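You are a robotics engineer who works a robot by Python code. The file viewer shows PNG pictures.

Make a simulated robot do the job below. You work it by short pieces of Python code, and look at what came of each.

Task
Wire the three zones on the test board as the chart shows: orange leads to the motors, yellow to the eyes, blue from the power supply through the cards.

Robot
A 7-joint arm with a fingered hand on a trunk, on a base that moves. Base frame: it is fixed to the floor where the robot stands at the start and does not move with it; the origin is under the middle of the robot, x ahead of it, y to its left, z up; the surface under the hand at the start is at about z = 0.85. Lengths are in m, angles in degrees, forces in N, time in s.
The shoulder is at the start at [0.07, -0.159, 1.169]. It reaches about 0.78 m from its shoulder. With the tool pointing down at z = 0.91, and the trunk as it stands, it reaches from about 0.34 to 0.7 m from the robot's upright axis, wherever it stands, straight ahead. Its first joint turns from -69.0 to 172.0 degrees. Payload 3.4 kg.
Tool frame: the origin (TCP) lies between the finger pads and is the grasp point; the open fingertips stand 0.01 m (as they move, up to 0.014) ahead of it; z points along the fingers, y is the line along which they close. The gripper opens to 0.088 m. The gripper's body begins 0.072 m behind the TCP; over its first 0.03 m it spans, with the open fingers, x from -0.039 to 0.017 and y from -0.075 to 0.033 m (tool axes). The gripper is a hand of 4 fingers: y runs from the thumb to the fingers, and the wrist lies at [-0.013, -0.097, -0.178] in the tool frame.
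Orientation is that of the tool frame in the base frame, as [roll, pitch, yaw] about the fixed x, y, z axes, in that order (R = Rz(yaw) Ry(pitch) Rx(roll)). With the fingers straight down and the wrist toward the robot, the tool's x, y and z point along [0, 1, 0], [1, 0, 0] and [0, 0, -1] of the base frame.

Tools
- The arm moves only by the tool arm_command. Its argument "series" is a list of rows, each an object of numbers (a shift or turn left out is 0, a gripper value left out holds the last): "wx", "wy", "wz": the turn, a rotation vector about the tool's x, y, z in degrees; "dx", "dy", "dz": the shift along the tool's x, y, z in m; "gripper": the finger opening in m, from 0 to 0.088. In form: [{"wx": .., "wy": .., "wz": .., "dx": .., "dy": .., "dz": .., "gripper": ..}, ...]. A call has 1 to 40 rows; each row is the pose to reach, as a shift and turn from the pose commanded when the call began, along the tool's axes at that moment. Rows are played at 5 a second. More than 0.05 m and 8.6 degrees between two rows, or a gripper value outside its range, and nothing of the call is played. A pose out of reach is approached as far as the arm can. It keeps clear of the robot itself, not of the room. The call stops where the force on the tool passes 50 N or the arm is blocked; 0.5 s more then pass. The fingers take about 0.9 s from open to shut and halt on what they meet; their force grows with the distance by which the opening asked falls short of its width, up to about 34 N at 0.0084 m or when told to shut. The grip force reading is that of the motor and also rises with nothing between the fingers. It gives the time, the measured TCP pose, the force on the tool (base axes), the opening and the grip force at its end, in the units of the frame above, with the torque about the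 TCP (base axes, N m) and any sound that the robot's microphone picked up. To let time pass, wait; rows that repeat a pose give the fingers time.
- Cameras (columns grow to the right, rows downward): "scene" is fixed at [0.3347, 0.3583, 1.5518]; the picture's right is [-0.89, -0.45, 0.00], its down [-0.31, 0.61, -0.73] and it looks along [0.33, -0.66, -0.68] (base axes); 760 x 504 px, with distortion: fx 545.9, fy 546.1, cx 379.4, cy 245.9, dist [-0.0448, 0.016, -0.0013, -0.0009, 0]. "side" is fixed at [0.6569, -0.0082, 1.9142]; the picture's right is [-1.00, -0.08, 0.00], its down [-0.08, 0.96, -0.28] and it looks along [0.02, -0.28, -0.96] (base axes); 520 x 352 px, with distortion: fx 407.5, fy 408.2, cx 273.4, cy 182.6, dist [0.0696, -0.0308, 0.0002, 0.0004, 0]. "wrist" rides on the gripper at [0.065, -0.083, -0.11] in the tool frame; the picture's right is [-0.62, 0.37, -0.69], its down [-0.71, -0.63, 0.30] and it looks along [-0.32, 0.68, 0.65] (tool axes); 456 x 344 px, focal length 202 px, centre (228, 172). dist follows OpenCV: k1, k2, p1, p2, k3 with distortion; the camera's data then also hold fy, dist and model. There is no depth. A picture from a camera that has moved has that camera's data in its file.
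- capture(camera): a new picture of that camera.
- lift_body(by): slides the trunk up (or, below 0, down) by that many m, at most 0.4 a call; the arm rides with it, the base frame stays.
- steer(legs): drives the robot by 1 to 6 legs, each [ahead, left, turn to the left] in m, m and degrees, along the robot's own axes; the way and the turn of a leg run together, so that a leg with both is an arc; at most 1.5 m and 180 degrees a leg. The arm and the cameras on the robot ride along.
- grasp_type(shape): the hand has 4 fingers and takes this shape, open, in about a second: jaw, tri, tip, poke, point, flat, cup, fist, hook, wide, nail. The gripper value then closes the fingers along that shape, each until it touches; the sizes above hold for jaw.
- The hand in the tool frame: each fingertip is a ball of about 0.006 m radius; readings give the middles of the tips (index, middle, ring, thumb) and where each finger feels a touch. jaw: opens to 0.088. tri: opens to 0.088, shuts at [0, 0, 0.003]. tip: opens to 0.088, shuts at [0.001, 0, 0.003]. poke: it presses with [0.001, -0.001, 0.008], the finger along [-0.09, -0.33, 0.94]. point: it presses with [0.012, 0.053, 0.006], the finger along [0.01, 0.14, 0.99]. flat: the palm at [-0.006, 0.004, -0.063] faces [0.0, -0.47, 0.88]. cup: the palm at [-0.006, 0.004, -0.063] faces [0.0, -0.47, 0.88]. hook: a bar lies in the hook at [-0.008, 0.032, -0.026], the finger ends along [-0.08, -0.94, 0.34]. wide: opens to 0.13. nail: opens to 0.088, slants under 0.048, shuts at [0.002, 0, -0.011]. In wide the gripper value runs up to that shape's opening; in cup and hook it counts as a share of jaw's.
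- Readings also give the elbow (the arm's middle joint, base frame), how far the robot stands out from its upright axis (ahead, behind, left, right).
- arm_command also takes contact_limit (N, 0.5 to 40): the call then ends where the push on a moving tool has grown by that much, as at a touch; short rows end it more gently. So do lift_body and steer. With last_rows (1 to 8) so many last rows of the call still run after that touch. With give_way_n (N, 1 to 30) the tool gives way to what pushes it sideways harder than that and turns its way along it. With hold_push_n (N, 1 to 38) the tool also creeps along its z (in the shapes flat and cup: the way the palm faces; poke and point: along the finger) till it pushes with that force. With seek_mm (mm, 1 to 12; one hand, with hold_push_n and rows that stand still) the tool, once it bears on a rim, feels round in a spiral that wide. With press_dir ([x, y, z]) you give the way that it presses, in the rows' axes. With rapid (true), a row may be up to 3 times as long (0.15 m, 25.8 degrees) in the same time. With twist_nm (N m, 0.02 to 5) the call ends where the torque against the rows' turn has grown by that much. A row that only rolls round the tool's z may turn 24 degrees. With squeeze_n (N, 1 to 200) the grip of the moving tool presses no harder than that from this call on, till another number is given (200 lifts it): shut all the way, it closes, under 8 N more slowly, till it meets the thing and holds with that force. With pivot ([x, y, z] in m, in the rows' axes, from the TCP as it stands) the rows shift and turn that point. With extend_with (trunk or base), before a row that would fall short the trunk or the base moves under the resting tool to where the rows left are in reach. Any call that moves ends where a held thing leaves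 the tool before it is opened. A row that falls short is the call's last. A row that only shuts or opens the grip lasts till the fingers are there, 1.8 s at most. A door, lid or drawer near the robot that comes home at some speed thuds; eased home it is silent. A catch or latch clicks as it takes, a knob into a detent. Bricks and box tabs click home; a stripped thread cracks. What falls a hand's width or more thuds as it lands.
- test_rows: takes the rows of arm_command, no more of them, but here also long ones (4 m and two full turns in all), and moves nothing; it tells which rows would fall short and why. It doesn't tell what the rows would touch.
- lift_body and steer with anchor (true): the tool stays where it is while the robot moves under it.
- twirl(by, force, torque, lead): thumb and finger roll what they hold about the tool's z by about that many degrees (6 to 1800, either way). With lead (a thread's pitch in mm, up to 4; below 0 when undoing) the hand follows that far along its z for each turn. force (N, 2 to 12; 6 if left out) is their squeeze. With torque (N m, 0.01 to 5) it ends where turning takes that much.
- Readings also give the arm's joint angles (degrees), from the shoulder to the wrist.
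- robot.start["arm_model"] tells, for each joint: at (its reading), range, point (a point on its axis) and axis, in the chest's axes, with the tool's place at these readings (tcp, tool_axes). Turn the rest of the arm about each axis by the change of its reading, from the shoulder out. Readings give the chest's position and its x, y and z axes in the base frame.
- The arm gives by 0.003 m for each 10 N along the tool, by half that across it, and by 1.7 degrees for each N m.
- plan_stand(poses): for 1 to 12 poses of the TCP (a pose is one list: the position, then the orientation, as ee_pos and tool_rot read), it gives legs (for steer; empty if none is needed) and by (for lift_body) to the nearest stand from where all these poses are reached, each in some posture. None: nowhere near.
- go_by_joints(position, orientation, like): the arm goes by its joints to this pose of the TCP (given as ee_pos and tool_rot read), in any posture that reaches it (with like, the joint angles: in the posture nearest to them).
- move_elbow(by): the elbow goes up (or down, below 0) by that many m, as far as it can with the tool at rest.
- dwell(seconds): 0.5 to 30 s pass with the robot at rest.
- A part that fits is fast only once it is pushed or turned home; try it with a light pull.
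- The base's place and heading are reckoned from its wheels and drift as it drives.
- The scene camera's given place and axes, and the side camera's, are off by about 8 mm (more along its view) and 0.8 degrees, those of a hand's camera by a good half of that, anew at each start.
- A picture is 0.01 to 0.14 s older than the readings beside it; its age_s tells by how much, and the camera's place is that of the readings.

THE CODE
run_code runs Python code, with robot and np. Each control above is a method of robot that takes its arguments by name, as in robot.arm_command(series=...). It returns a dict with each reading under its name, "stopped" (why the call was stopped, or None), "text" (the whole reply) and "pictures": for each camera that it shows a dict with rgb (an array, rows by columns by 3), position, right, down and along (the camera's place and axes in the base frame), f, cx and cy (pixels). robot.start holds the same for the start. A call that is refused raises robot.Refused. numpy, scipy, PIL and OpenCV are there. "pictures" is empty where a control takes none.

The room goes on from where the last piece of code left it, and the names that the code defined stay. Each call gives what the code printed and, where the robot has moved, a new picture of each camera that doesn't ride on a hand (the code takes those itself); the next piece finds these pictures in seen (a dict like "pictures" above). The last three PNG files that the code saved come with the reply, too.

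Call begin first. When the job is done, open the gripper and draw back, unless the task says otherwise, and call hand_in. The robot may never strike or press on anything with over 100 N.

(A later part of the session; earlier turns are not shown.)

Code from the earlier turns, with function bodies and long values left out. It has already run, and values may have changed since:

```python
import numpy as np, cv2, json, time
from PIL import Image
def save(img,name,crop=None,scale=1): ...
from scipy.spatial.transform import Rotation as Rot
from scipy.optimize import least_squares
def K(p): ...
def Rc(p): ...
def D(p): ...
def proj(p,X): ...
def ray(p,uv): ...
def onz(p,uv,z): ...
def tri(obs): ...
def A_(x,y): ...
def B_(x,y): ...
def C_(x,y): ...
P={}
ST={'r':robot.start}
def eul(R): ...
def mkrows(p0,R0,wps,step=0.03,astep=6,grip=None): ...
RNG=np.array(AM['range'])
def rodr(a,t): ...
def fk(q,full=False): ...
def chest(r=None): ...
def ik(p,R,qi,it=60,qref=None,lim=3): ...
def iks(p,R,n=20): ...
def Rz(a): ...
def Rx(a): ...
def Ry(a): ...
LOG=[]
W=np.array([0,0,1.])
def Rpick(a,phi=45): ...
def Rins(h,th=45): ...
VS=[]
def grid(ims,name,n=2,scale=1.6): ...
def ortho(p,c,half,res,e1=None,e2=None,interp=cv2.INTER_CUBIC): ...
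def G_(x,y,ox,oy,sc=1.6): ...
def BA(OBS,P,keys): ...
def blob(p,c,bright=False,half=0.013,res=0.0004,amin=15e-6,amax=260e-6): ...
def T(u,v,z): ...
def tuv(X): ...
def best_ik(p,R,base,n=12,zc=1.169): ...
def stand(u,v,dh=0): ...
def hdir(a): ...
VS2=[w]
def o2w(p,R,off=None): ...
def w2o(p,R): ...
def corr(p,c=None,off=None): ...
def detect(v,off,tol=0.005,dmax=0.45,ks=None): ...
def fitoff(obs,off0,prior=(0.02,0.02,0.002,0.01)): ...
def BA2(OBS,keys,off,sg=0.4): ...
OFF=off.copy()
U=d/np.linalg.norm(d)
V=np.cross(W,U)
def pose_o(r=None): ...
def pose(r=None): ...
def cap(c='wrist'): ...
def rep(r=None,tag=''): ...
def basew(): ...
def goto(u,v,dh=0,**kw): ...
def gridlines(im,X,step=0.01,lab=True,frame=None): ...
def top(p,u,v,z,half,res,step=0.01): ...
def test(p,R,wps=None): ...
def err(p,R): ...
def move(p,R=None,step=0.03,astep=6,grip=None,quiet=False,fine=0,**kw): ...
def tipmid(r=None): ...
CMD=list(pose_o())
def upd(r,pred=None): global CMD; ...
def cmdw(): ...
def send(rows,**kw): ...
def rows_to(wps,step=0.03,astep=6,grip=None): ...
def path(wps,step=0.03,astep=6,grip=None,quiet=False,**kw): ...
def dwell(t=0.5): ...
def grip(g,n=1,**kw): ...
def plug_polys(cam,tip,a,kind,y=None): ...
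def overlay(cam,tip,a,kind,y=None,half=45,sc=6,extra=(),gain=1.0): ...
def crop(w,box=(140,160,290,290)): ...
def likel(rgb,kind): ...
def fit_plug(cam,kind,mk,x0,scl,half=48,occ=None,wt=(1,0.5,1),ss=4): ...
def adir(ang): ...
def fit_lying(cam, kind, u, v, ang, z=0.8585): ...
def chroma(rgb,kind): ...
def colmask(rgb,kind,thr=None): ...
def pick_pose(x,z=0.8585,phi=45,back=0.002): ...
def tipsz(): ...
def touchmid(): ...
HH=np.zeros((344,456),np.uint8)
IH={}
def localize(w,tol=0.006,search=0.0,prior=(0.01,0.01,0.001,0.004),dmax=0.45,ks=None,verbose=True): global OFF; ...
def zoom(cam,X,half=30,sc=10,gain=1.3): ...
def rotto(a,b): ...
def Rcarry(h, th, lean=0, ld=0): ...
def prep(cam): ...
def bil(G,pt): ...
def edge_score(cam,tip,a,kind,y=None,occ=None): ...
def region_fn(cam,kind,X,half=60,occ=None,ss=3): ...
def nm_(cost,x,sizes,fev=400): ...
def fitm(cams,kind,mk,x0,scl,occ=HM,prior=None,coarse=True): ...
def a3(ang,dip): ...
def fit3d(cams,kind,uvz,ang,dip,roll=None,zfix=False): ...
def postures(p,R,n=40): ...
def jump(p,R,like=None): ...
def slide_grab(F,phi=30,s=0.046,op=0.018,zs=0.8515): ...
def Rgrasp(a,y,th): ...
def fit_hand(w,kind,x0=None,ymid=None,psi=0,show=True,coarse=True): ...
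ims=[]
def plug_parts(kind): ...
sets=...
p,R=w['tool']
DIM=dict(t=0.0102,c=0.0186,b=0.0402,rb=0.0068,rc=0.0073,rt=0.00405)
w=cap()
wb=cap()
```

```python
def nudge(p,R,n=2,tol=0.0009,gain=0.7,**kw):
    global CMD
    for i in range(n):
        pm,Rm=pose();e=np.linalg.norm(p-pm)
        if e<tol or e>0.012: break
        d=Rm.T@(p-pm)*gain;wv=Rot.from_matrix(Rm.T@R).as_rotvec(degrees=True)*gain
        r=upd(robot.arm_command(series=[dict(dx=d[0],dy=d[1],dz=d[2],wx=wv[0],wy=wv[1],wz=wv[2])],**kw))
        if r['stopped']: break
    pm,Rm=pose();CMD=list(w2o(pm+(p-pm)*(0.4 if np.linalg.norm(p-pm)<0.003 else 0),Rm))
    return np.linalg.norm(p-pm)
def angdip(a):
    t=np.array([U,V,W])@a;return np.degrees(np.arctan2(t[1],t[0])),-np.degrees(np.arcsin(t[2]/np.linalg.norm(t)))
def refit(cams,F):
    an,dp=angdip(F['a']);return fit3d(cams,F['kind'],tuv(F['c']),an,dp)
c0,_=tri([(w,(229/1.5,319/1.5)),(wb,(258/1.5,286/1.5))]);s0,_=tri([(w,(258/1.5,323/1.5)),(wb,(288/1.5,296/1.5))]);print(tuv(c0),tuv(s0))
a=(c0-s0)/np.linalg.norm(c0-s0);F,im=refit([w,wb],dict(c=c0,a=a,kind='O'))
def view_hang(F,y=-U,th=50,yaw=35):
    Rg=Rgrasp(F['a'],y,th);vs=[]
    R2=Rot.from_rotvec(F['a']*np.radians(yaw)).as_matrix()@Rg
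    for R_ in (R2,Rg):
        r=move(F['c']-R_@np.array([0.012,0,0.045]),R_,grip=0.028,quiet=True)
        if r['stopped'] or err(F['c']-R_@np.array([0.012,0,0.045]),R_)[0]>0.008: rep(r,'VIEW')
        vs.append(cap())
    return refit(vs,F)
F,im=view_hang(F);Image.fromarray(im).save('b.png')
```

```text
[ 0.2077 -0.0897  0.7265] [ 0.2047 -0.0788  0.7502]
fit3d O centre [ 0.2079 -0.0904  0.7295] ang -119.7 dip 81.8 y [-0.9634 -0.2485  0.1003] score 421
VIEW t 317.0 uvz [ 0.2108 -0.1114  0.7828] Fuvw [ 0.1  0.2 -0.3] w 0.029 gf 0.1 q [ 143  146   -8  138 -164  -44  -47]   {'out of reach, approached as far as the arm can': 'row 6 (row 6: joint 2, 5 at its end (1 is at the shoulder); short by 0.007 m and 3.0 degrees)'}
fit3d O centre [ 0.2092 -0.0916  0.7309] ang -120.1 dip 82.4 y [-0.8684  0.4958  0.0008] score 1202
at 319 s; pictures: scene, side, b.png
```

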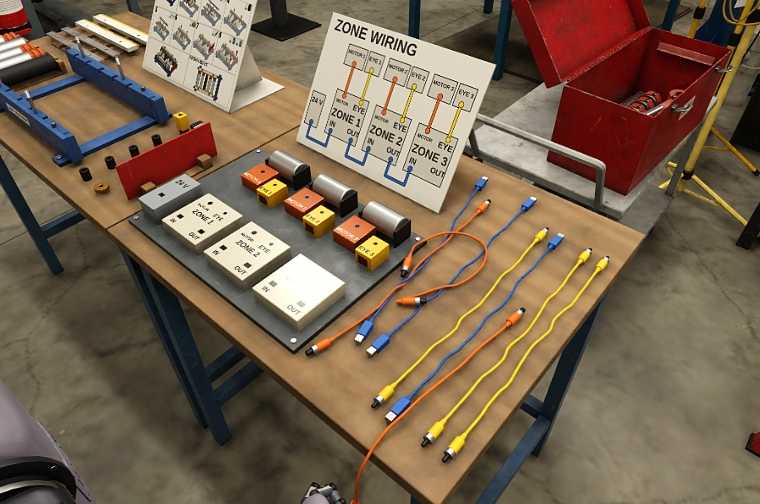

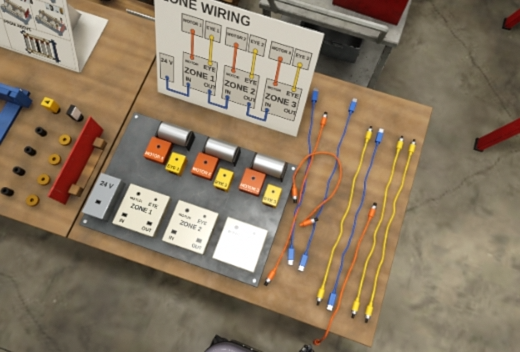

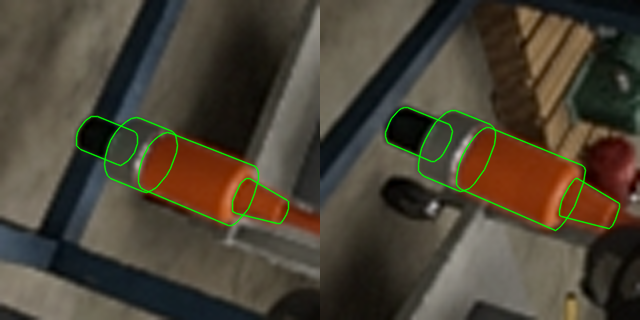

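```python
rep()
def grasp_hang(F,y=-U,th=50,s=0.029,zz=-0.001,sq=6.5,op=0.008):
    Rg=Rgrasp(F['a'],y,th);g=F['tip']-F['a']*s-Rg@np.array([0,0,zz])
    move(g-0.025*Rg[:,2],Rg,grip=0.028,quiet=True)
    r=move(g,Rg,step=0.008,quiet=True,contact_limit=4);e=nudge(g,Rg);rep(None,'at plug e=%.1f'%(e*1000))
    w0=cap();p,R=w0['tool'];im0=overlay(w0,F['tip'],F['a'],F['kind'],F['y'],half=40,sc=4,gain=1.6)
    IH['x']=np.array([*(R.T@(F['c']-p))[[0,2]],th]);IH['psi']=0
    if e>0.004: return im0
    r=grip(op,4,squeeze_n=sq);rep(r);print(r['fingertips'])
    return im0
def fit_hand(w,kind,x0=None,ymid=None,coarse=True,psi_sd=8):
    p,R=w['tool']
    if ymid is None:
        t=ST['r'].get('touch') or [None]*4;fs=[q[1] for q in t[:2] if q]
        ymid=(np.mean(fs)+t[3][1])/2 if fs and t[3] else tipmid()[1]
    def loc(x):
        a=np.array([np.sin(np.radians(x[2])),np.tan(np.radians(x[3])),np.cos(np.radians(x[2]))]);a/=np.linalg.norm(a)
        c=np.array([x[0],ymid,x[1]]);c[1]+=a[1]*((c-np.array([0,ymid,0.002]))@a);return c+a*0.025,a
    def mk(x):
        t,a=loc(x);return p+R@t,R@a,R[:,1]
    x0=np.r_[IH['x'][:3],IH.get('psi',0)] if x0 is None else np.array(x0,float)
    def pr(x):
        t,a=loc(x);d=np.array([0,ymid,0.001])-t;return (x[3]/psi_sd)**2+((d@np.cross([0,1,0],a))/0.002)**2
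    best=None
    for dth,dps in ((0,0),(10,-8),(-10,8)):
        x,sc=fitm([w],kind,mk,x0+[0,0,dth,dps],[0.003,0.003,8,6],occ=HH,prior=pr,coarse=coarse and dth==0)
        if best is None: x0=x
        if best is None or sc>best[1]: best=(x,sc)
    x,sc=best;t,a=loc(x);IH.update(x=x[:3],psi=x[3],tip=t,a=a,kind=kind)
    d=np.array([0,ymid,0.003])-t
    print('inhand th %.1f psi %.1f'%(x[2],x[3]),'tip',t,'score',round(sc),'grasp at s=%.1f off=%.1f'%(-d@a*1000,(d@np.cross([0,1,0],a))*1000))
    return overlay(w,*mk(x)[:2],kind,R[:,1],half=40,sc=4,gain=1.6)
ims=[grasp_hang(F)]
w=cap();ims.append(fit_hand(w,'O'));grid(ims,'a.png',2,1.5)
```

```text
t 318.6 uvz [ 0.2101 -0.1127  0.7716] Fuvw [0.6 0.4 0.2] w 0.029 gf 0.1 q [ 158  105  -29  127 -127   -6  -65]   {}
at plug e=1.2 t 322.2 uvz [ 0.2085 -0.0912  0.7342] Fuvw [ 0.8 -0.6 -0.4] w 0.029 gf 0.1 q [ 167  114  -36  118 -103   -9  -94]   {}
 t 324.0 uvz [ 0.2086 -0.0909  0.7342] Fuvw [-0.6 -0.1  0.2] w 0.0121 gf 5.9 q [ 167  114  -36  118 -103   -9  -94]   {'mean force': [0.2, -0.22, -0.03], 'touch': [[0.006, 0.0074, 0.004], [-0.0063, 0.0072, 0.0006], None, [-0.0001, -0.007, 0.0021]]}
[[0.007, 0.0098, 0.0028], [-0.008, 0.0108, 0.0035], [-0.021, -0.0068, -0.053], [0.0005, -0.0118, 0.0008]]
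inhand th 48.2 psi -3.3 tip [ 0.0225 -0.0016  0.0212] score 532 grasp at s=29.0 off=-1.5
at 324 s; pictures: scene, side, a.png
```

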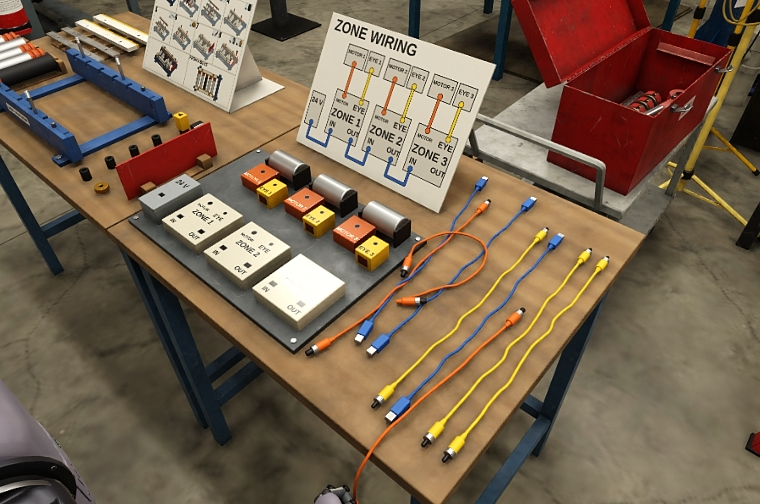

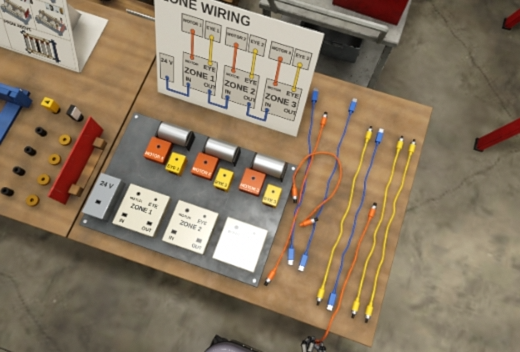

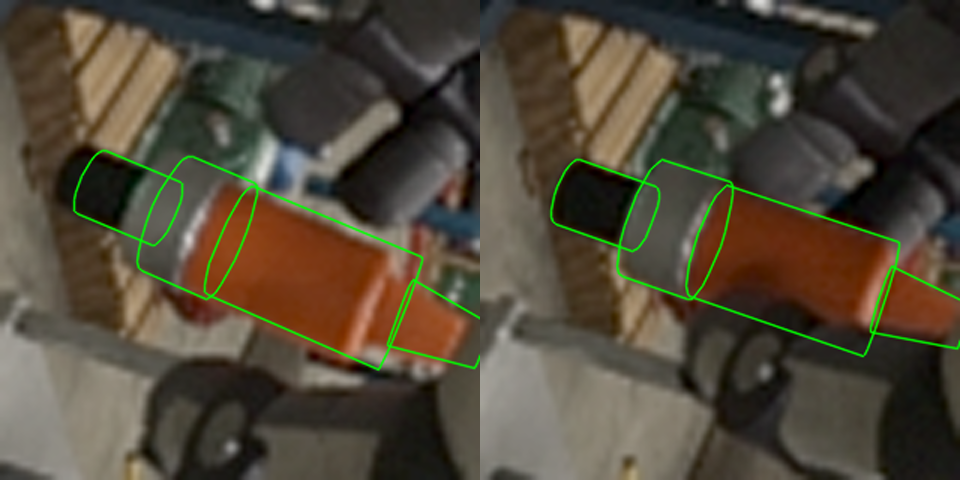

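```python
p,R=cmdw()
wps=[(T(0.2,-0.125,0.80),R),(T(0.17,-0.11,0.90),R),(T(0.13,-0.02,1.0),Rins(adir(85),45))]
print(test(None,None,wps))
r=path(wps,step=0.012,astep=4);w=cap();ims=[fit_hand(w,'O')]
grid(ims,'a.png',2,1.5)
```

```text
would fall short: row 4, 5, 6, 7, 8 (row 4: joint 4 at its end (1 is at the shoulder); short by 0.013 m and 0.0 degrees; another posture of the arm reaches the last pose; with extend_with the robot looks for a place from which the rows are in reach)
 t 326.9 uvz [ 0.1836 -0.1169  0.854 ] Fuvw [-0.1  0.1 -0.9] w 0.0115 gf 6.2 q [ 140  116    2  144 -126  -28  -65]   {'touch': [[0.006, 0.0062, 0.0036], [-0.0064, 0.0069, 0.0007], None, [0.0002, -0.0064, 0.0011]], 'out of reach, approached as far as the arm can': 'row 13 (row 13: joint 4 at its end (1 is at the shoulder); short by 0.012 m and 0.0 degrees)'}
inhand th 46.8 psi -1.9 tip [ 0.0235 -0.0008  0.0169] score 479 grasp at s=26.7 off=-5.9
at 327 s; pictures: scene, side, a.png
```

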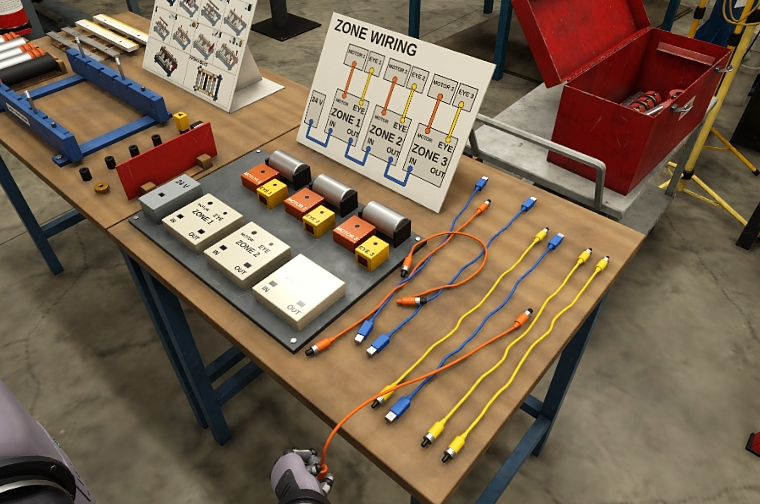

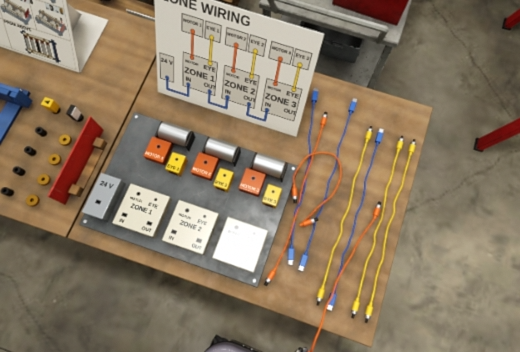

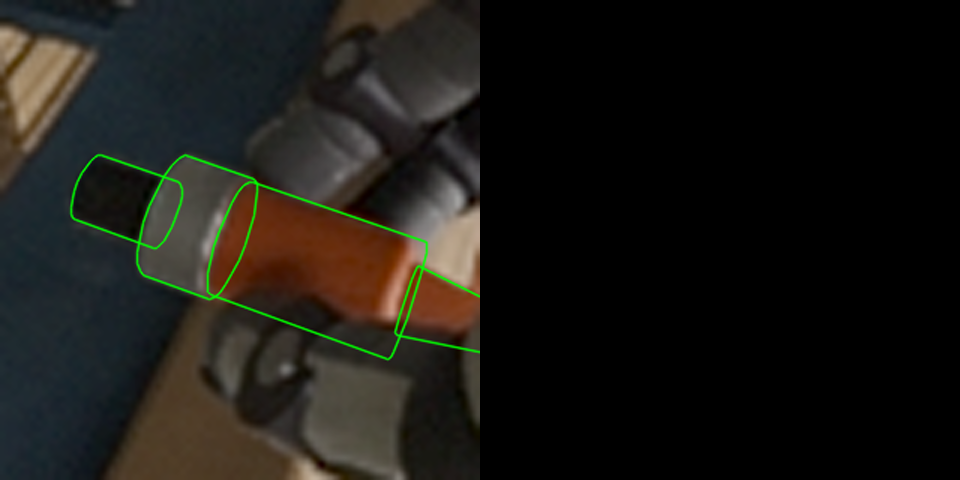

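```python
ms=[]
for v in LOG[:12]:
    if v['cam']=='wrist':
        p,R=v['tool'];ms.append(np.r_[R.T@(v['position']-p),Rot.from_matrix(R.T@Rc(v).T).as_rotvec()])
ms=np.array(ms);print(ms.std(0));MP=np.median(ms,0)[:3];MR=Rot.from_rotvec(np.median(ms,0)[3:]).as_matrix()
def cap(c='wrist'):
    p=dict(robot.capture(camera=c)['pictures'][c])
    if c=='wrist':
        u_,_,v_=np.linalg.svd(Rc(p).T);R=(u_@v_)@MR.T;p['tool']=(p['position']-R@MP,R)
    else: p['tool']=pose_o()
    p['cam']=c;p['q']=ST['r']['joint angles'];p['tips']=ST['r']['fingertips'];p['off']=OFF.copy()
    LOG.append(p);p['id']=len(LOG)-1
    return corr(p)
class Short(Exception): pass
def go(wps,**kw):
    t=test(None,None,wps)
    if not t.startswith('every'): raise Short(t)
    r=path(wps,**kw)
    if r['stopped'] and 'contact_limit' not in kw: raise Short(r['stopped'])
    return r
goto(-0.12,-0.45,anchor=True);rep()
p,R=cmdw()
r=go([(T(0.15,-0.11,0.93),R),(T(0.1,-0.02,1.02),Rins(adir(85),45))],step=0.012,astep=4);w=cap();ims=[fit_hand(w,'O')]
r=go([(T(0.04,0.05,1.15),Rins(adir(70),45))],step=0.012,astep=4);w=cap();ims.append(fit_hand(w,'O'))
grid(ims,'a.png',2,1.2)
```

```text
[0.0009 0.0008 0.001  0.0017 0.0017 0.001 ]
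base [-0.1167 -0.4487  0.    ] -107.20558934595911 None
 t 331.0 uvz [ 0.1875 -0.1173  0.8535] Fuvw [-0.4  0.4 -1.1] w 0.0114 gf 6.7 q [ 118  126   42  121  -61  -47 -129]   {'touch': [[0.0067, 0.0067, 0.0044], [-0.0058, 0.0071, 0.0002], None, [0.0006, -0.0074, 0.0031]]}
 t 335.7 uvz [ 0.0996 -0.0172  1.0201] Fuvw [ 0.  -0.2  0.4] w 0.0113 gf 6.0 q [117  97  67 133 -80 -40 -71]   {'touch': [[0.0057, 0.0069, 0.0047], [-0.006, 0.0073, 0.0012], None, [-0.0007, -0.0071, 0.0032]]}
inhand th 49.6 psi -3.7 tip [ 0.0216 -0.0018  0.0205] score 639 grasp at s=27.8 off=-0.7
 t 339.3 uvz [0.0393 0.0505 1.1504] Fuvw [-0.8  0.3 -1. ] w 0.0112 gf 7.0 q [129  67  75 122 -93 -51 -26]   {'touch': [[0.0065, 0.0067, 0.0037], [-0.007, 0.0072, 0.0016], None, [0.0005, -0.0071, 0.0027]]}
inhand th 50.5 psi -2.6 tip [ 0.0219 -0.0014  0.0201] score 677 grasp at s=27.8 off=-0.7
at 339 s; pictures: scene, side, a.png
```

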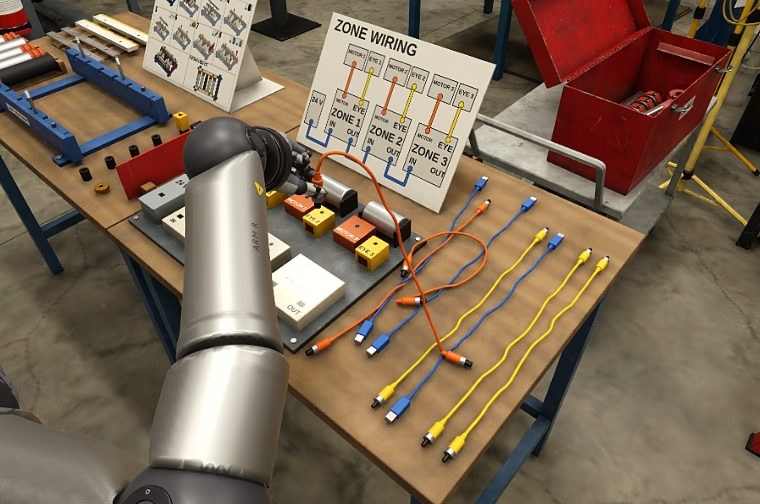

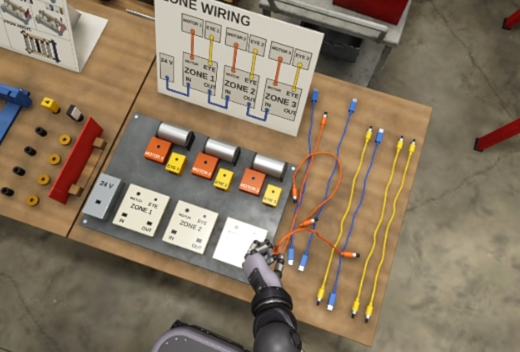

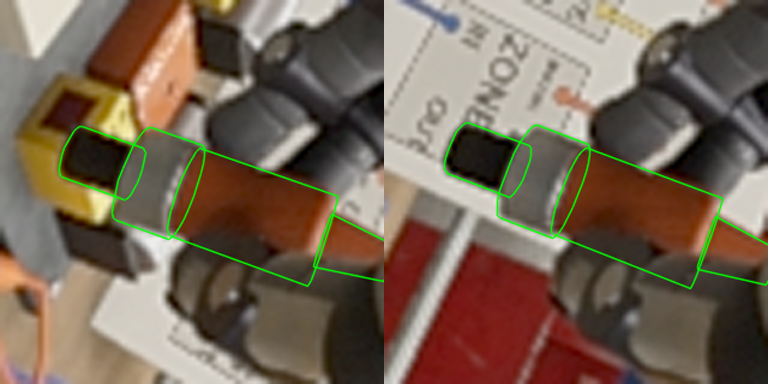

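```python
ms=np.array([np.r_[v['tool'][1].T@(v['position']-v['tool'][0]),Rot.from_matrix(v['tool'][1].T@Rc(v).T).as_rotvec()] for v in LOG[:93] if v['cam']=='wrist']+[np.r_[v['tool'][1].T@(v['position']-v['tool'][0]),Rot.from_matrix(v['tool'][1].T@Rc(v).T).as_rotvec()] for v in VS2+VS])
print(MP,np.median(ms,0),ms.std(0),len(ms));MP=np.median(ms,0)[:3];MR=Rot.from_rotvec(np.median(ms,0)[3:]).as_matrix()
r=go([(T(0.03,0.05,1.26),Rins(adir(55),45))],step=0.01,astep=3);w=cap();ims=[fit_hand(w,'O')]
grid(ims,'a.png',2,1.2)
```

```text
[ 0.0649 -0.0828 -0.1095] [ 0.0653 -0.0828 -0.1097 -0.7852  0.7628  2.2422] [0.0009 0.0008 0.001  0.0019 0.0016 0.0013] 100
 t 342.4 uvz [0.0268 0.0504 1.2601] Fuvw [0.3 1.1 0.3] w 0.0114 gf 6.8 q [140  53  80 109 -90 -68 -12]   {'touch': [[0.006, 0.006, 0.0038], [-0.0067, 0.0066, 0.0011], None, [-0.0009, -0.0063, 0.0031]]}
inhand th 50.8 psi -3.1 tip [ 0.0224 -0.0015  0.0197] score 460 grasp at s=28.0 off=-1.3
at 343 s; pictures: scene, side, a.png
```

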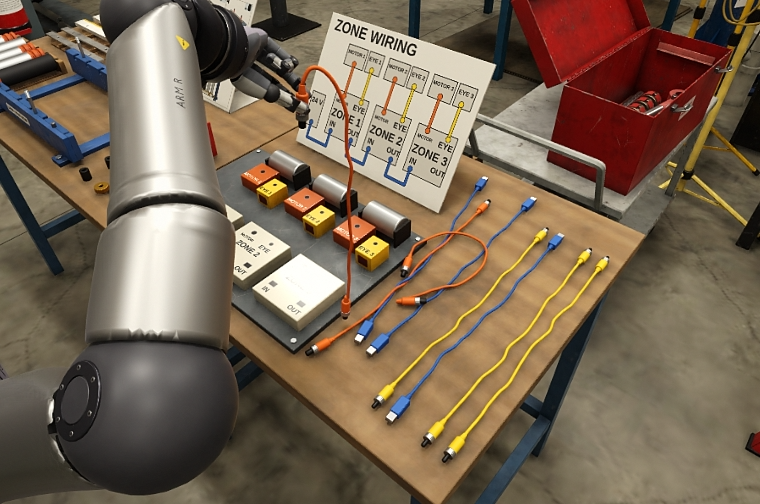

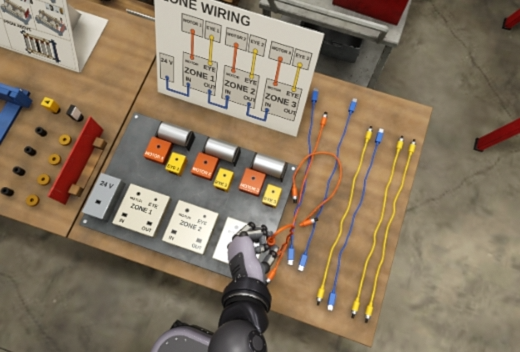

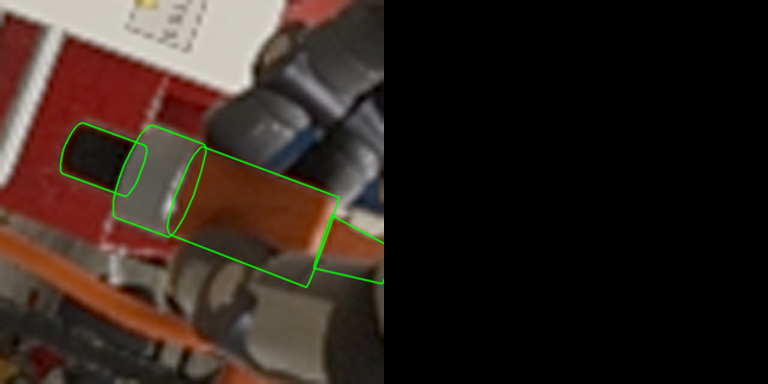

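```python
c=cap('scene');d=cap('side');p,R=w['tool']
print(tuv(tri([(c,(345,308)),(d,(284,222))])[0]),tri([(c,(345,308)),(d,(284,222))])[1])
tip=p+R@IH['tip'];a=R@IH['a']
def mk(x):
    aa=a+U*np.tan(np.radians(x[3]))+V*np.tan(np.radians(x[4]));aa/=np.linalg.norm(aa);return tip-a*0.025+x[:3]+aa*0.025,aa,None
x,sc=fitm([c],'O',mk,np.zeros(5),[0.004]*3+[3,3],prior=lambda x:((x[:3]@c['along'])/0.001)**2+(x[3]/5)**2+(x[4]/5)**2);print(x,sc)
Image.fromarray(np.hstack([overlay(c,tip,a,'O',half=40,sc=6,extra=[p+R@np.array(t) for t in ST['r']['fingertips']]),overlay(c,*mk(x)[:2],'O',half=40,sc=6),zoom(d,T(0.06,0.1,1.0),40,6)])).save('a.png')
```

```text
[0.0091 0.1462 0.8333] [array([15.8, -5.1]), array([-8.4,  6.7])]
[ 0.0026 -0.0099  0.0113  1.3492 -0.6977] 228.3492915550647
zoom origin 252 202 scale 6
at 346 s; pictures: a.png
```

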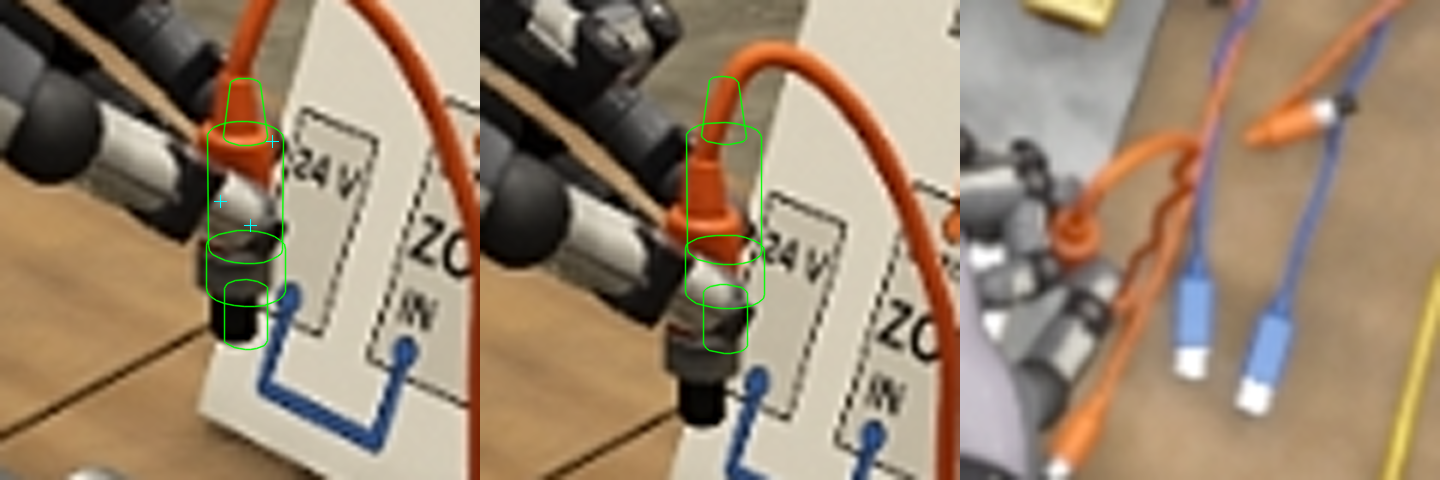

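```python
X,e=tri([(c,(345,308)),(d,(279.5,252))]);print(tuv(X),e)
r=go([(T(0.03,0.03,1.30),Rins(adir(55),48))],step=0.01)
goto(-0.12,-0.63);goto(-0.30,-0.63);dwell(2)
p,R=cmdw();t=tuv(p);print(t)
r=go([(T(t[0],t[1],1.12),R)],step=0.012)
c=cap('scene');save(c['rgb'],'a.png',(60,150,420,504),2.5)
```

```text
[0.0389 0.0816 0.8997] [array([ 0.9, -0.2]), array([-0.5,  0.3])]
 t 351.2 uvz [0.0295 0.0312 1.2992] Fuvw [-0.1 -1.5 -1.1] w 0.0094 gf 5.5 q [143  52  83 108 -88 -72 -14]   {'touch': [[0.0066, 0.0058, 0.0038], [-0.007, 0.006, 0.0016], None, [-0.0003, -0.0083, 0.0034]]}
base [-0.1179 -0.6223  0.    ] -106.90558934595911 None
base [-0.3029 -0.6334  0.    ] -107.00558934595912 None
[-0.1547 -0.1506  1.2986]
 t 362.1 uvz [-0.1551 -0.1515  1.1218] Fuvw [-0.3 -0.4  0.1] w 0.0096 gf 5.4 q [ 131   63   70  133 -117  -60    6]   {'touch': [[0.0063, 0.0048, 0.0049], [-0.0077, 0.0058, 0.0031], None, [0.0002, -0.0083, 0.003]]}
at 362 s; pictures: scene, side, a.png
```

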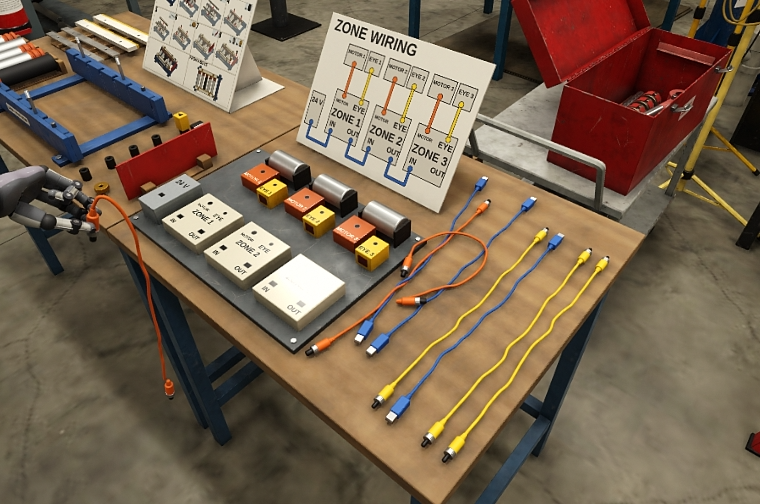

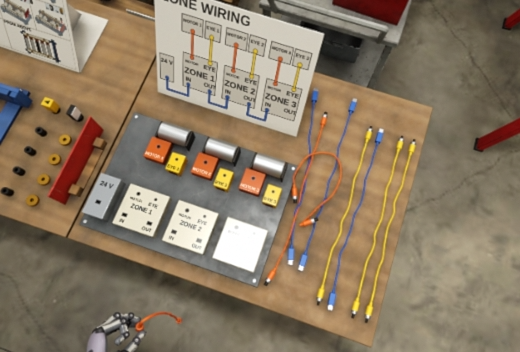

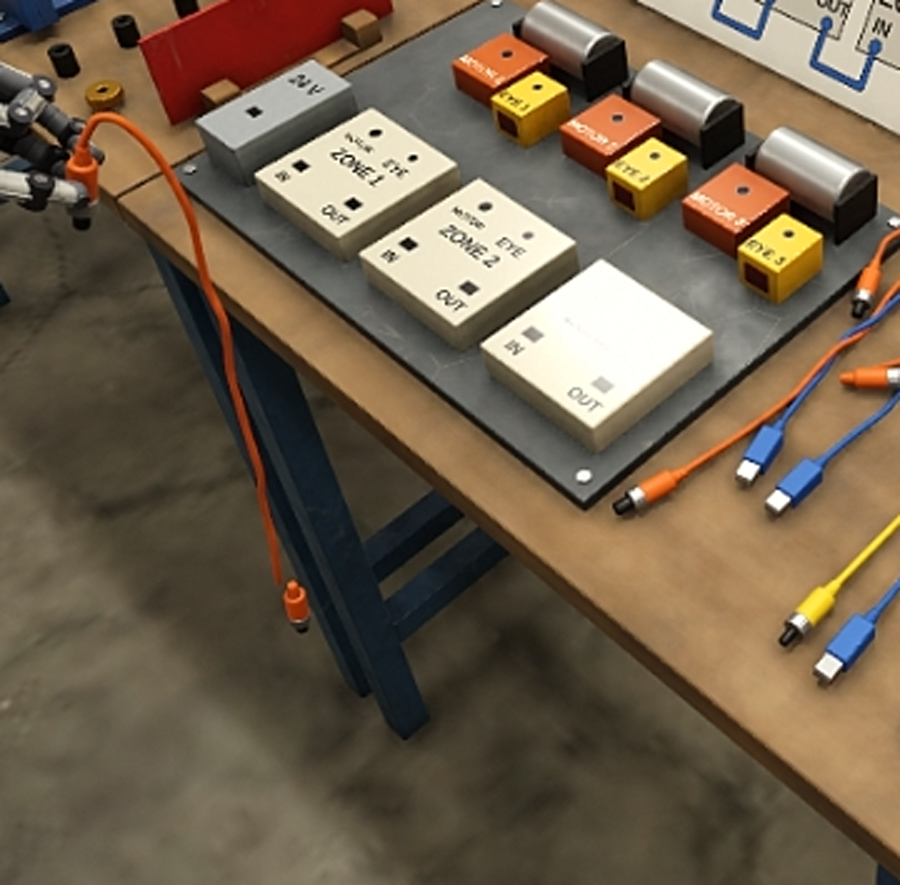

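```python
w=cap();ims=[fit_hand(w,'O')]
def Rplug(h,a_t=None):
    # tool orientation that makes the held plug point straight down, fingers heading h
    a_t=IH['a'] if a_t is None else a_t
    th=np.degrees(np.arctan2(a_t[0],a_t[2]));R=Rins(adir(h),th);return rotto(R@a_t,-W)@R
r=go([(T(-0.17,-0.10,1.05),Rplug(60)),(T(-0.24,0.0,1.01),Rplug(65))],step=0.012,astep=3)
goto(-0.33,-0.45,anchor=True)
r=go([(T(-0.34,0.09,0.99),Rplug(70))],step=0.012,astep=3)
w=cap();w=localize(w,search=0.018);ims.append(fit_hand(w,'O'))
grid(ims,'b.png',2,1.2);save(w['rgb'],'a.png',None,2)
```

```text
inhand th 67.9 psi -1.6 tip [ 0.0274 -0.0023  0.014 ] score 764 grasp at s=29.5 off=-0.1
Traceback (most recent call last):
  File "code56", line 7, in <module>
    r=go([(T(-0.17,-0.10,1.05),Rplug(60)),(T(-0.24,0.0,1.01),Rplug(65))],step=0.012,astep=3)
  File "code52", line 18, in go
    if not t.startswith('every'): raise Short(t)
                                  ^^^^^^^^^^^^^^
Short: would fall short: row 3, 4, 5, 6 (row 3: joint 5 at its end (1 is at the shoulder); short by 0.004 m and 1.0 degrees; another posture of the arm reaches the last pose; with extend_with the robot looks for a place from which the rows are in reach)
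at 369 s; pictures: scene, side
```

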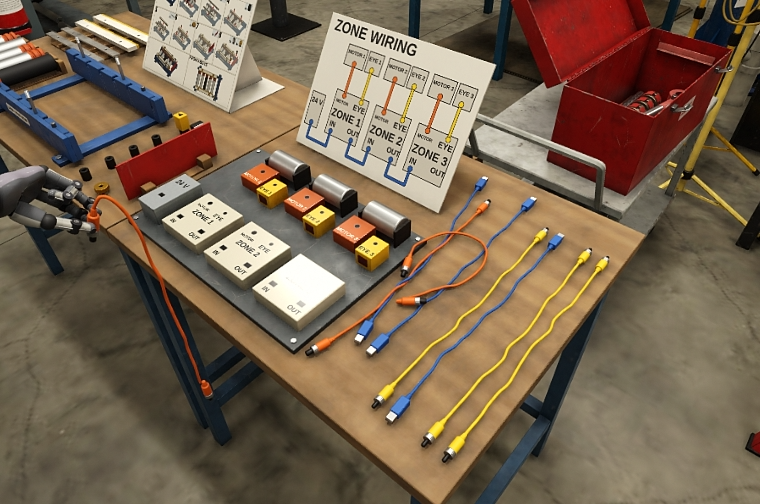

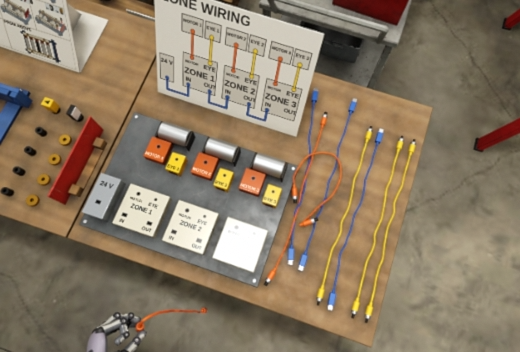

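```python
def chest_at(base=None):
    cp,cR=chest();cp,cR=o2w(cp,cR)
    if base is not None:
        b=stand(*base);cp=np.array([b[0],b[1],cp[2]]);cR=Rz(basew()[2])
    return cp,cR
def plan_q(wps,q_start=None,base=None,qgoal=None,n=6,wpos=1.0):
    # smooth joint path through densified tool waypoints; orientation may give a little between them
    cp,cR=chest_at(base);q=np.array(ST['r']['joint angles'] if q_start is None else q_start,float)
    pa,Ra=fk(q);tg=[];hard=[]
    for pb,Rb in wps:
        pb=cR.T@(pb-cp);Rb=cR.T@Rb;rv=Rot.from_matrix(Ra.T@Rb).as_rotvec()
        for i in range(1,n+1): tg.append((pa+(pb-pa)*i/n,Ra@Rot.from_rotvec(rv*i/n).as_matrix()));hard.append(i==n)
        pa,Ra=pb,Rb
    N=len(tg);lo=RNG[:,0]+np.array([10,28,20,15,15,10,15]);hi=RNG[:,1]-np.array([10,20,20,6,15,10,15])
    def f(x):
        Q=x.reshape(N,7);res=[];qp=q
        for k in range(N):
            p,R,pts,_=fk(Q[k],True);wk=(3 if k==N-1 else 1)
            res+=[(p-tg[k][0])/0.005*wk,Rot.from_matrix(R@tg[k][1].T).as_rotvec()/0.04*wk,(Q[k]-qp)/25,np.maximum(lo-Q[k],0)/4,np.maximum(Q[k]-hi,0)/4,[max(pts[3][1]+0.19,0)/0.01,max(-0.08-pts[3][2],0)/0.02]];qp=Q[k]
        return np.concatenate(res)
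    sp=np.zeros((N*29,N*7),bool)
    for k in range(N): sp[k*29:(k+1)*29,max(0,k-1)*7:(k+1)*7]=True
    if qgoal is None:
        sol=iks(*tg[-1],40);sol=[s_ for s_ in sol if fk(s_,True)[2][3][1]<-0.15]
        sol.sort(key=lambda s_:np.linalg.norm(s_-q)+3*np.maximum(lo-s_,0).sum()+3*np.maximum(s_-hi,0).sum())
        c=[s_ for s_ in sol if s_[5]>0][:1]+[s_ for s_ in sol if s_[5]<=0][:1]
    else: c=[np.array(qgoal,float)]
    out=[]
    for g in c:
        o=least_squares(f,np.linspace(q,g,N+1)[1:].ravel(),jac_sparsity=sp,max_nfev=40,x_scale=10);Q=o.x.reshape(N,7)
        e=[(np.linalg.norm(fk(Q[k])[0]-tg[k][0]),np.degrees(Rot.from_matrix(fk(Q[k])[1]@tg[k][1].T).magnitude())) for k in range(N)]
        out.append((o.cost,Q,np.max(e,0),e[-1]))
    out.sort(key=lambda t:t[0])
    for o in out: print('cost %.1f'%o[0],'end',np.round(o[1][-1]),'max err',o[2],'end err',np.array(o[3]))
    return out
def run_q(Q,every=2):
    idx=list(range(len(Q)-1,-1,-every))[::-1]
    for k in idx:
        cp,cR=chest();p,R=fk(Q[k])
        r=upd(robot.go_by_joints(position=[float(t) for t in cp+cR@p],orientation=[float(t) for t in eul(cR@R)],like=[float(t) for t in Q[k]]))
        if r['stopped']: rep(r);raise Short(r['stopped'])
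    rep(r,'run_q');return r
dwell(5);w=cap();ims=[fit_hand(w,'O')];grid(ims,'a.png',2,1.5)
t0=time.time();PL=plan_q([(T(-0.17,-0.08,1.06),Rins(adir(70),55)),(T(-0.25,0.0,1.03),Rins(adir(80),55))]);print(time.time()-t0);print(np.round(PL[0][1]))
```

```text
inhand th 69.1 psi 0.1 tip [ 0.0276 -0.0011  0.0132] score 781 grasp at s=29.4 off=-0.2
cost 0.4 end [ 110.   39.   64.   99. -129.  -22.   -7.] max err [0.     0.0488] end err [0.     0.0185]
cost 13.7 end [138.   9.  18.  99. -48.  19. -50.] max err [0.002  3.6178] end err [0.     0.0191]
6.399386167526245
[[ 129.   63.   69.  132. -120.  -57.    5.]
 [ 127.   63.   68.  131. -123.  -53.    3.]
 [ 124.   62.   67.  129. -126.  -49.    2.]
 [ 122.   62.   66.  127. -129.  -45.    1.]
 [ 120.   61.   65.  125. -131.  -41.   -1.]
 [ 118.   60.   65.  122. -134.  -37.   -2.]
 [ 116.   57.   65.  119. -134.  -35.   -2.]
 [ 114.   53.   65.  115. -134.  -33.   -2.]
 [ 113.   50.   65.  111. -133.  -30.   -3.]
 [ 112.   46.   65.  107. -133.  -27.   -4.]
 [ 111.   43.   64.  103. -131.  -25.   -5.]
 [ 110.   39.   64.   99. -129.  -22.   -7.]]
at 378 s; pictures: scene, side, a.png
```

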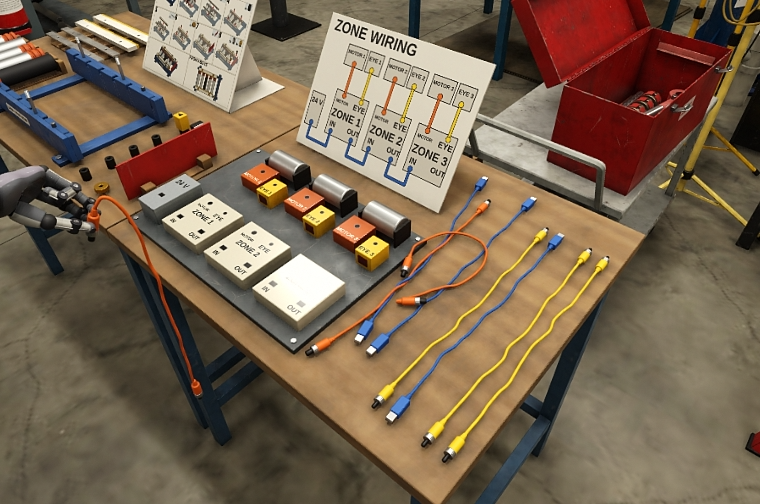

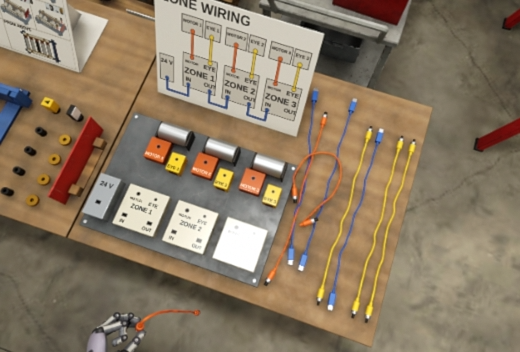

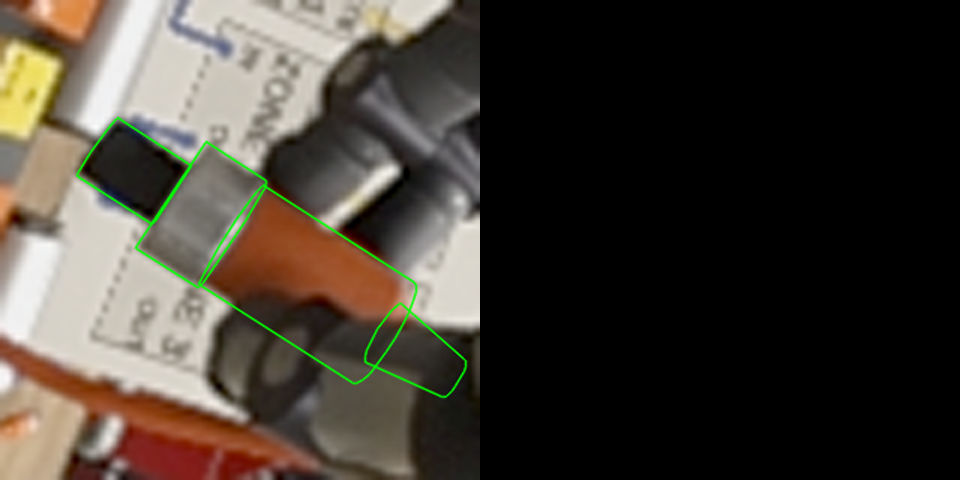

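```python
r=go([(T(-0.17,-0.08,1.06),Rins(adir(75),55)),(T(-0.25,0.0,1.02),Rins(adir(88),55))],step=0.012,astep=3)
goto(-0.33,-0.46,anchor=True);rep()
w=cap();w=localize(w,search=0.018);ims=[fit_hand(w,'O')]
grid(ims,'b.png',2,1.2);save(w['rgb'],'a.png',None,2)
print(test(T(-0.355,0.108,0.96),Rplug(88)))
PL=plan_q([(T(-0.355,0.108,0.96),Rplug(88))]);print(np.round(PL[0][1]))
```

```text
t 385.6 uvz [-0.2487 -0.0003  1.0204] Fuvw [0.2 0.6 0.1] w 0.0105 gf 6.8 q [ 116   37   53   96 -108   -8  -27]   {'touch': [[0.0064, 0.0061, 0.0041], [-0.0067, 0.007, 0.0019], None, [0.0006, -0.0078, 0.0029]]}
base [-0.3235 -0.4611  0.    ] -107.10558934595912 None
 t 389.8 uvz [-0.2488 -0.005   1.0214] Fuvw [ 0.2 -0.3  0. ] w 0.0098 gf 6.5 q [ 112   70   65  140 -137  -30  -11]   {'touch': [[0.008, 0.0062, 0.0047], [-0.0077, 0.0066, 0.002], None, [0.0002, -0.0068, 0.003]]}
loc ['PS', 'Z1M', 'Z1E', 'Z1I', 'Z1O', 'Z2M', 'Z2E', 'M1', 'M2', 'E2'] rms 0.13 d uvz [-2.3 -1.9  0.9] dyaw -0.36
inhand th 69.5 psi -1.3 tip [ 0.0273 -0.0009  0.0142] score 643 grasp at s=29.5 off=0.9
every row is in reach
cost 16.5 end [  54.   37.  112.  110. -163.  -34.  -28.] max err [0.0022 3.941 ] end err [0.0008 1.4897]
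cost 25.0 end [123.   9.  27. 111. -26.  47. -95.] max err [0.0029 4.9892] end err [0.     0.0117]
[[  95.   66.   79.  136. -144.  -33.  -10.]
 [  80.   61.   92.  132. -149.  -36.  -13.]
 [  68.   55.  102.  127. -150.  -38.  -20.]
 [  63.   49.  106.  121. -152.  -37.  -24.]
 [  62.   44.  106.  116. -153.  -35.  -27.]
 [  54.   37.  112.  110. -163.  -34.  -28.]]
at 390 s; pictures: scene, side, b.png, a.png
```

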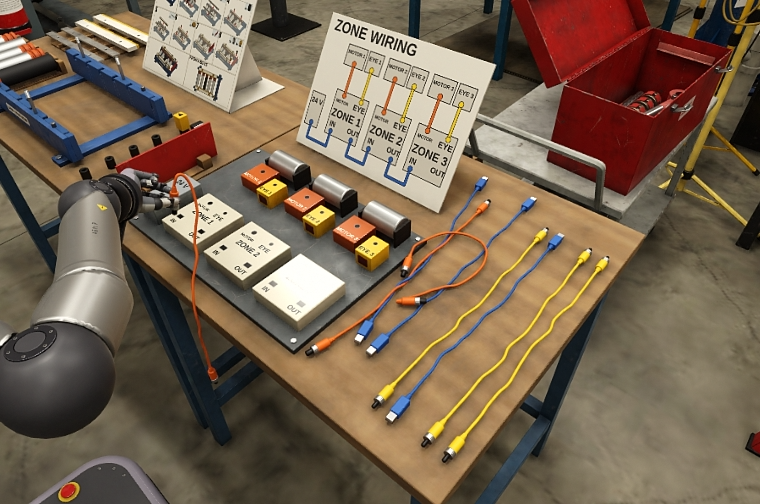

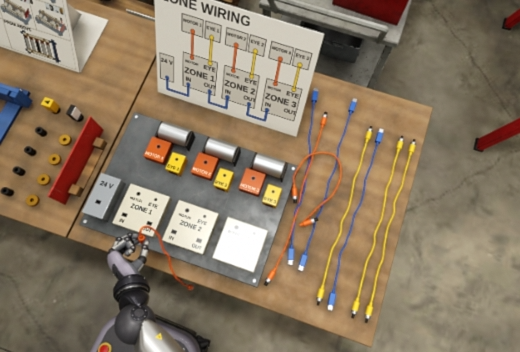

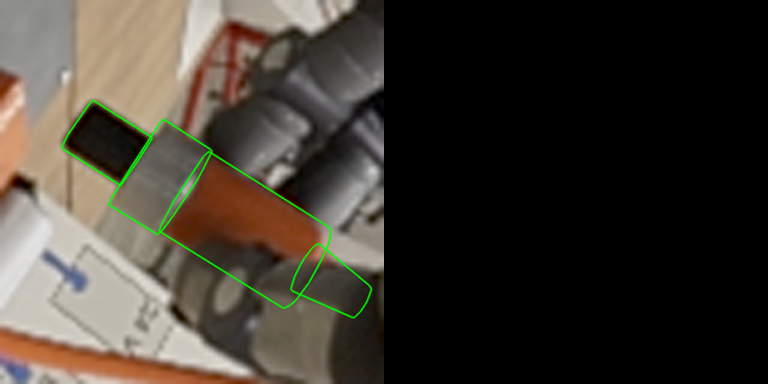

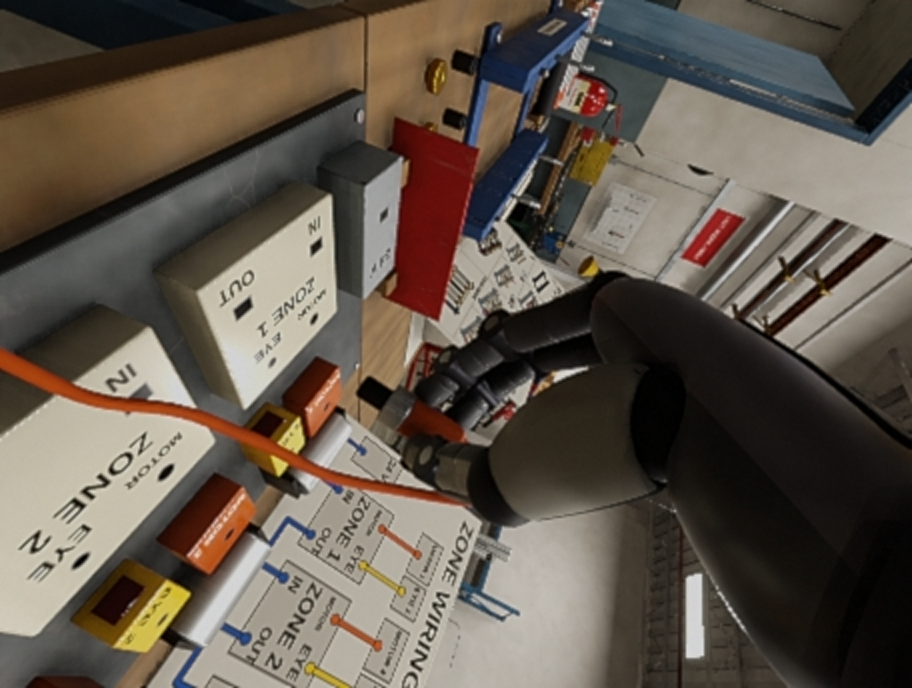

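```python
def look():
    w=cap();return w,w['tool']
def nudge(p,R,n=3,tol=0.0005,gain=0.85,**kw):
    global CMD
    for i in range(n+1):
        w,(pm,Rm)=look();e=np.linalg.norm(p-pm)
        if e<tol or e>0.012 or i==n: break
        d=Rm.T@(p-pm)*gain;wv=Rot.from_matrix(Rm.T@R).as_rotvec(degrees=True)*gain*0.7
        r=upd(robot.arm_command(series=[dict(dx=d[0],dy=d[1],dz=d[2],wx=wv[0],wy=wv[1],wz=wv[2])]*2,**kw))
        if r['stopped']: w,(pm,Rm)=look();break
    CMD=list(w2o(pm,Rm));return np.linalg.norm(p-pm)
def tipw(w=None):
    p,R=(w or cap())['tool'];return p+R@IH['tip'],R@IH['a']
def rel(k,w=None):
    t,a=tipw(w);return np.round(np.array([U,V,W])@(t-P[k])*1000,1),np.round(np.degrees(np.array([U,V])@a),1)
def over(k,h,dz,du=0,dv=0,R=None):
    R=Rplug(h) if R is None else R
    return P[k]+dz*W+du*U+dv*V-R@IH['tip'],R
k='Z1M'
r=go([over(k,88,0.07)],step=0.012,astep=3)
w=cap();w=localize(w,prior=(0.003,0.003,0.001,0.003));ims=[fit_hand(w,'O')]
r=go([over(k,88,0.03)],step=0.008,astep=3,contact_limit=4);dwell(0.5)
w=cap();w=localize(w,prior=(0.001,0.001,0.0005,0.002));ims.append(fit_hand(w,'O'));print(rel(k,w))
grid(ims,'b.png',2,1.2);save(w['rgb'],'a.png',None,2)
```

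```text
t 393.5 uvz [-0.3556  0.1039  0.99  ] Fuvw [0.3 0.3 0.3] w 0.0098 gf 6.5 q [  61   39  108  114 -164  -37  -21]   {'touch': [[0.0083, 0.0052, 0.0038], [-0.0079, 0.0062, 0.0022], None, [-0.0006, -0.0073, 0.0028]]}
loc ['PS', 'Z1M', 'Z1E', 'Z1I', 'E1'] rms 0.23 d uvz [-0.9  0.1 -0.1] dyaw 0.08
inhand th 69.5 psi -0.2 tip [ 0.0274 -0.0009  0.0141] score 539 grasp at s=29.5 off=0.8
 t 396.8 uvz [-0.3558  0.1021  0.9502] Fuvw [ 0.1 -0.9 -1.1] w 0.0077 gf 2.7 q [  43   33  122  111 -164  -37  -38]   {'touch': [[0.0076, 0.0053, 0.0057], [-0.007, 0.0062, 0.0036], None, [-0.0006, -0.0073, 0.0047]]}
loc ['Z1M', 'Z1E', 'Z1I'] rms 0.21 d uvz [ 0.4 -0.8  0.6] dyaw 0.03
inhand th 76.6 psi -1.3 tip [ 0.0289 -0.0018  0.012 ] score 470 grasp at s=30.2 off=2.1
(array([ 0.3, -3.9, 27.7]), array([ 0.8, -7.4]))
at 398 s; pictures: scene, side, b.png, a.png
```

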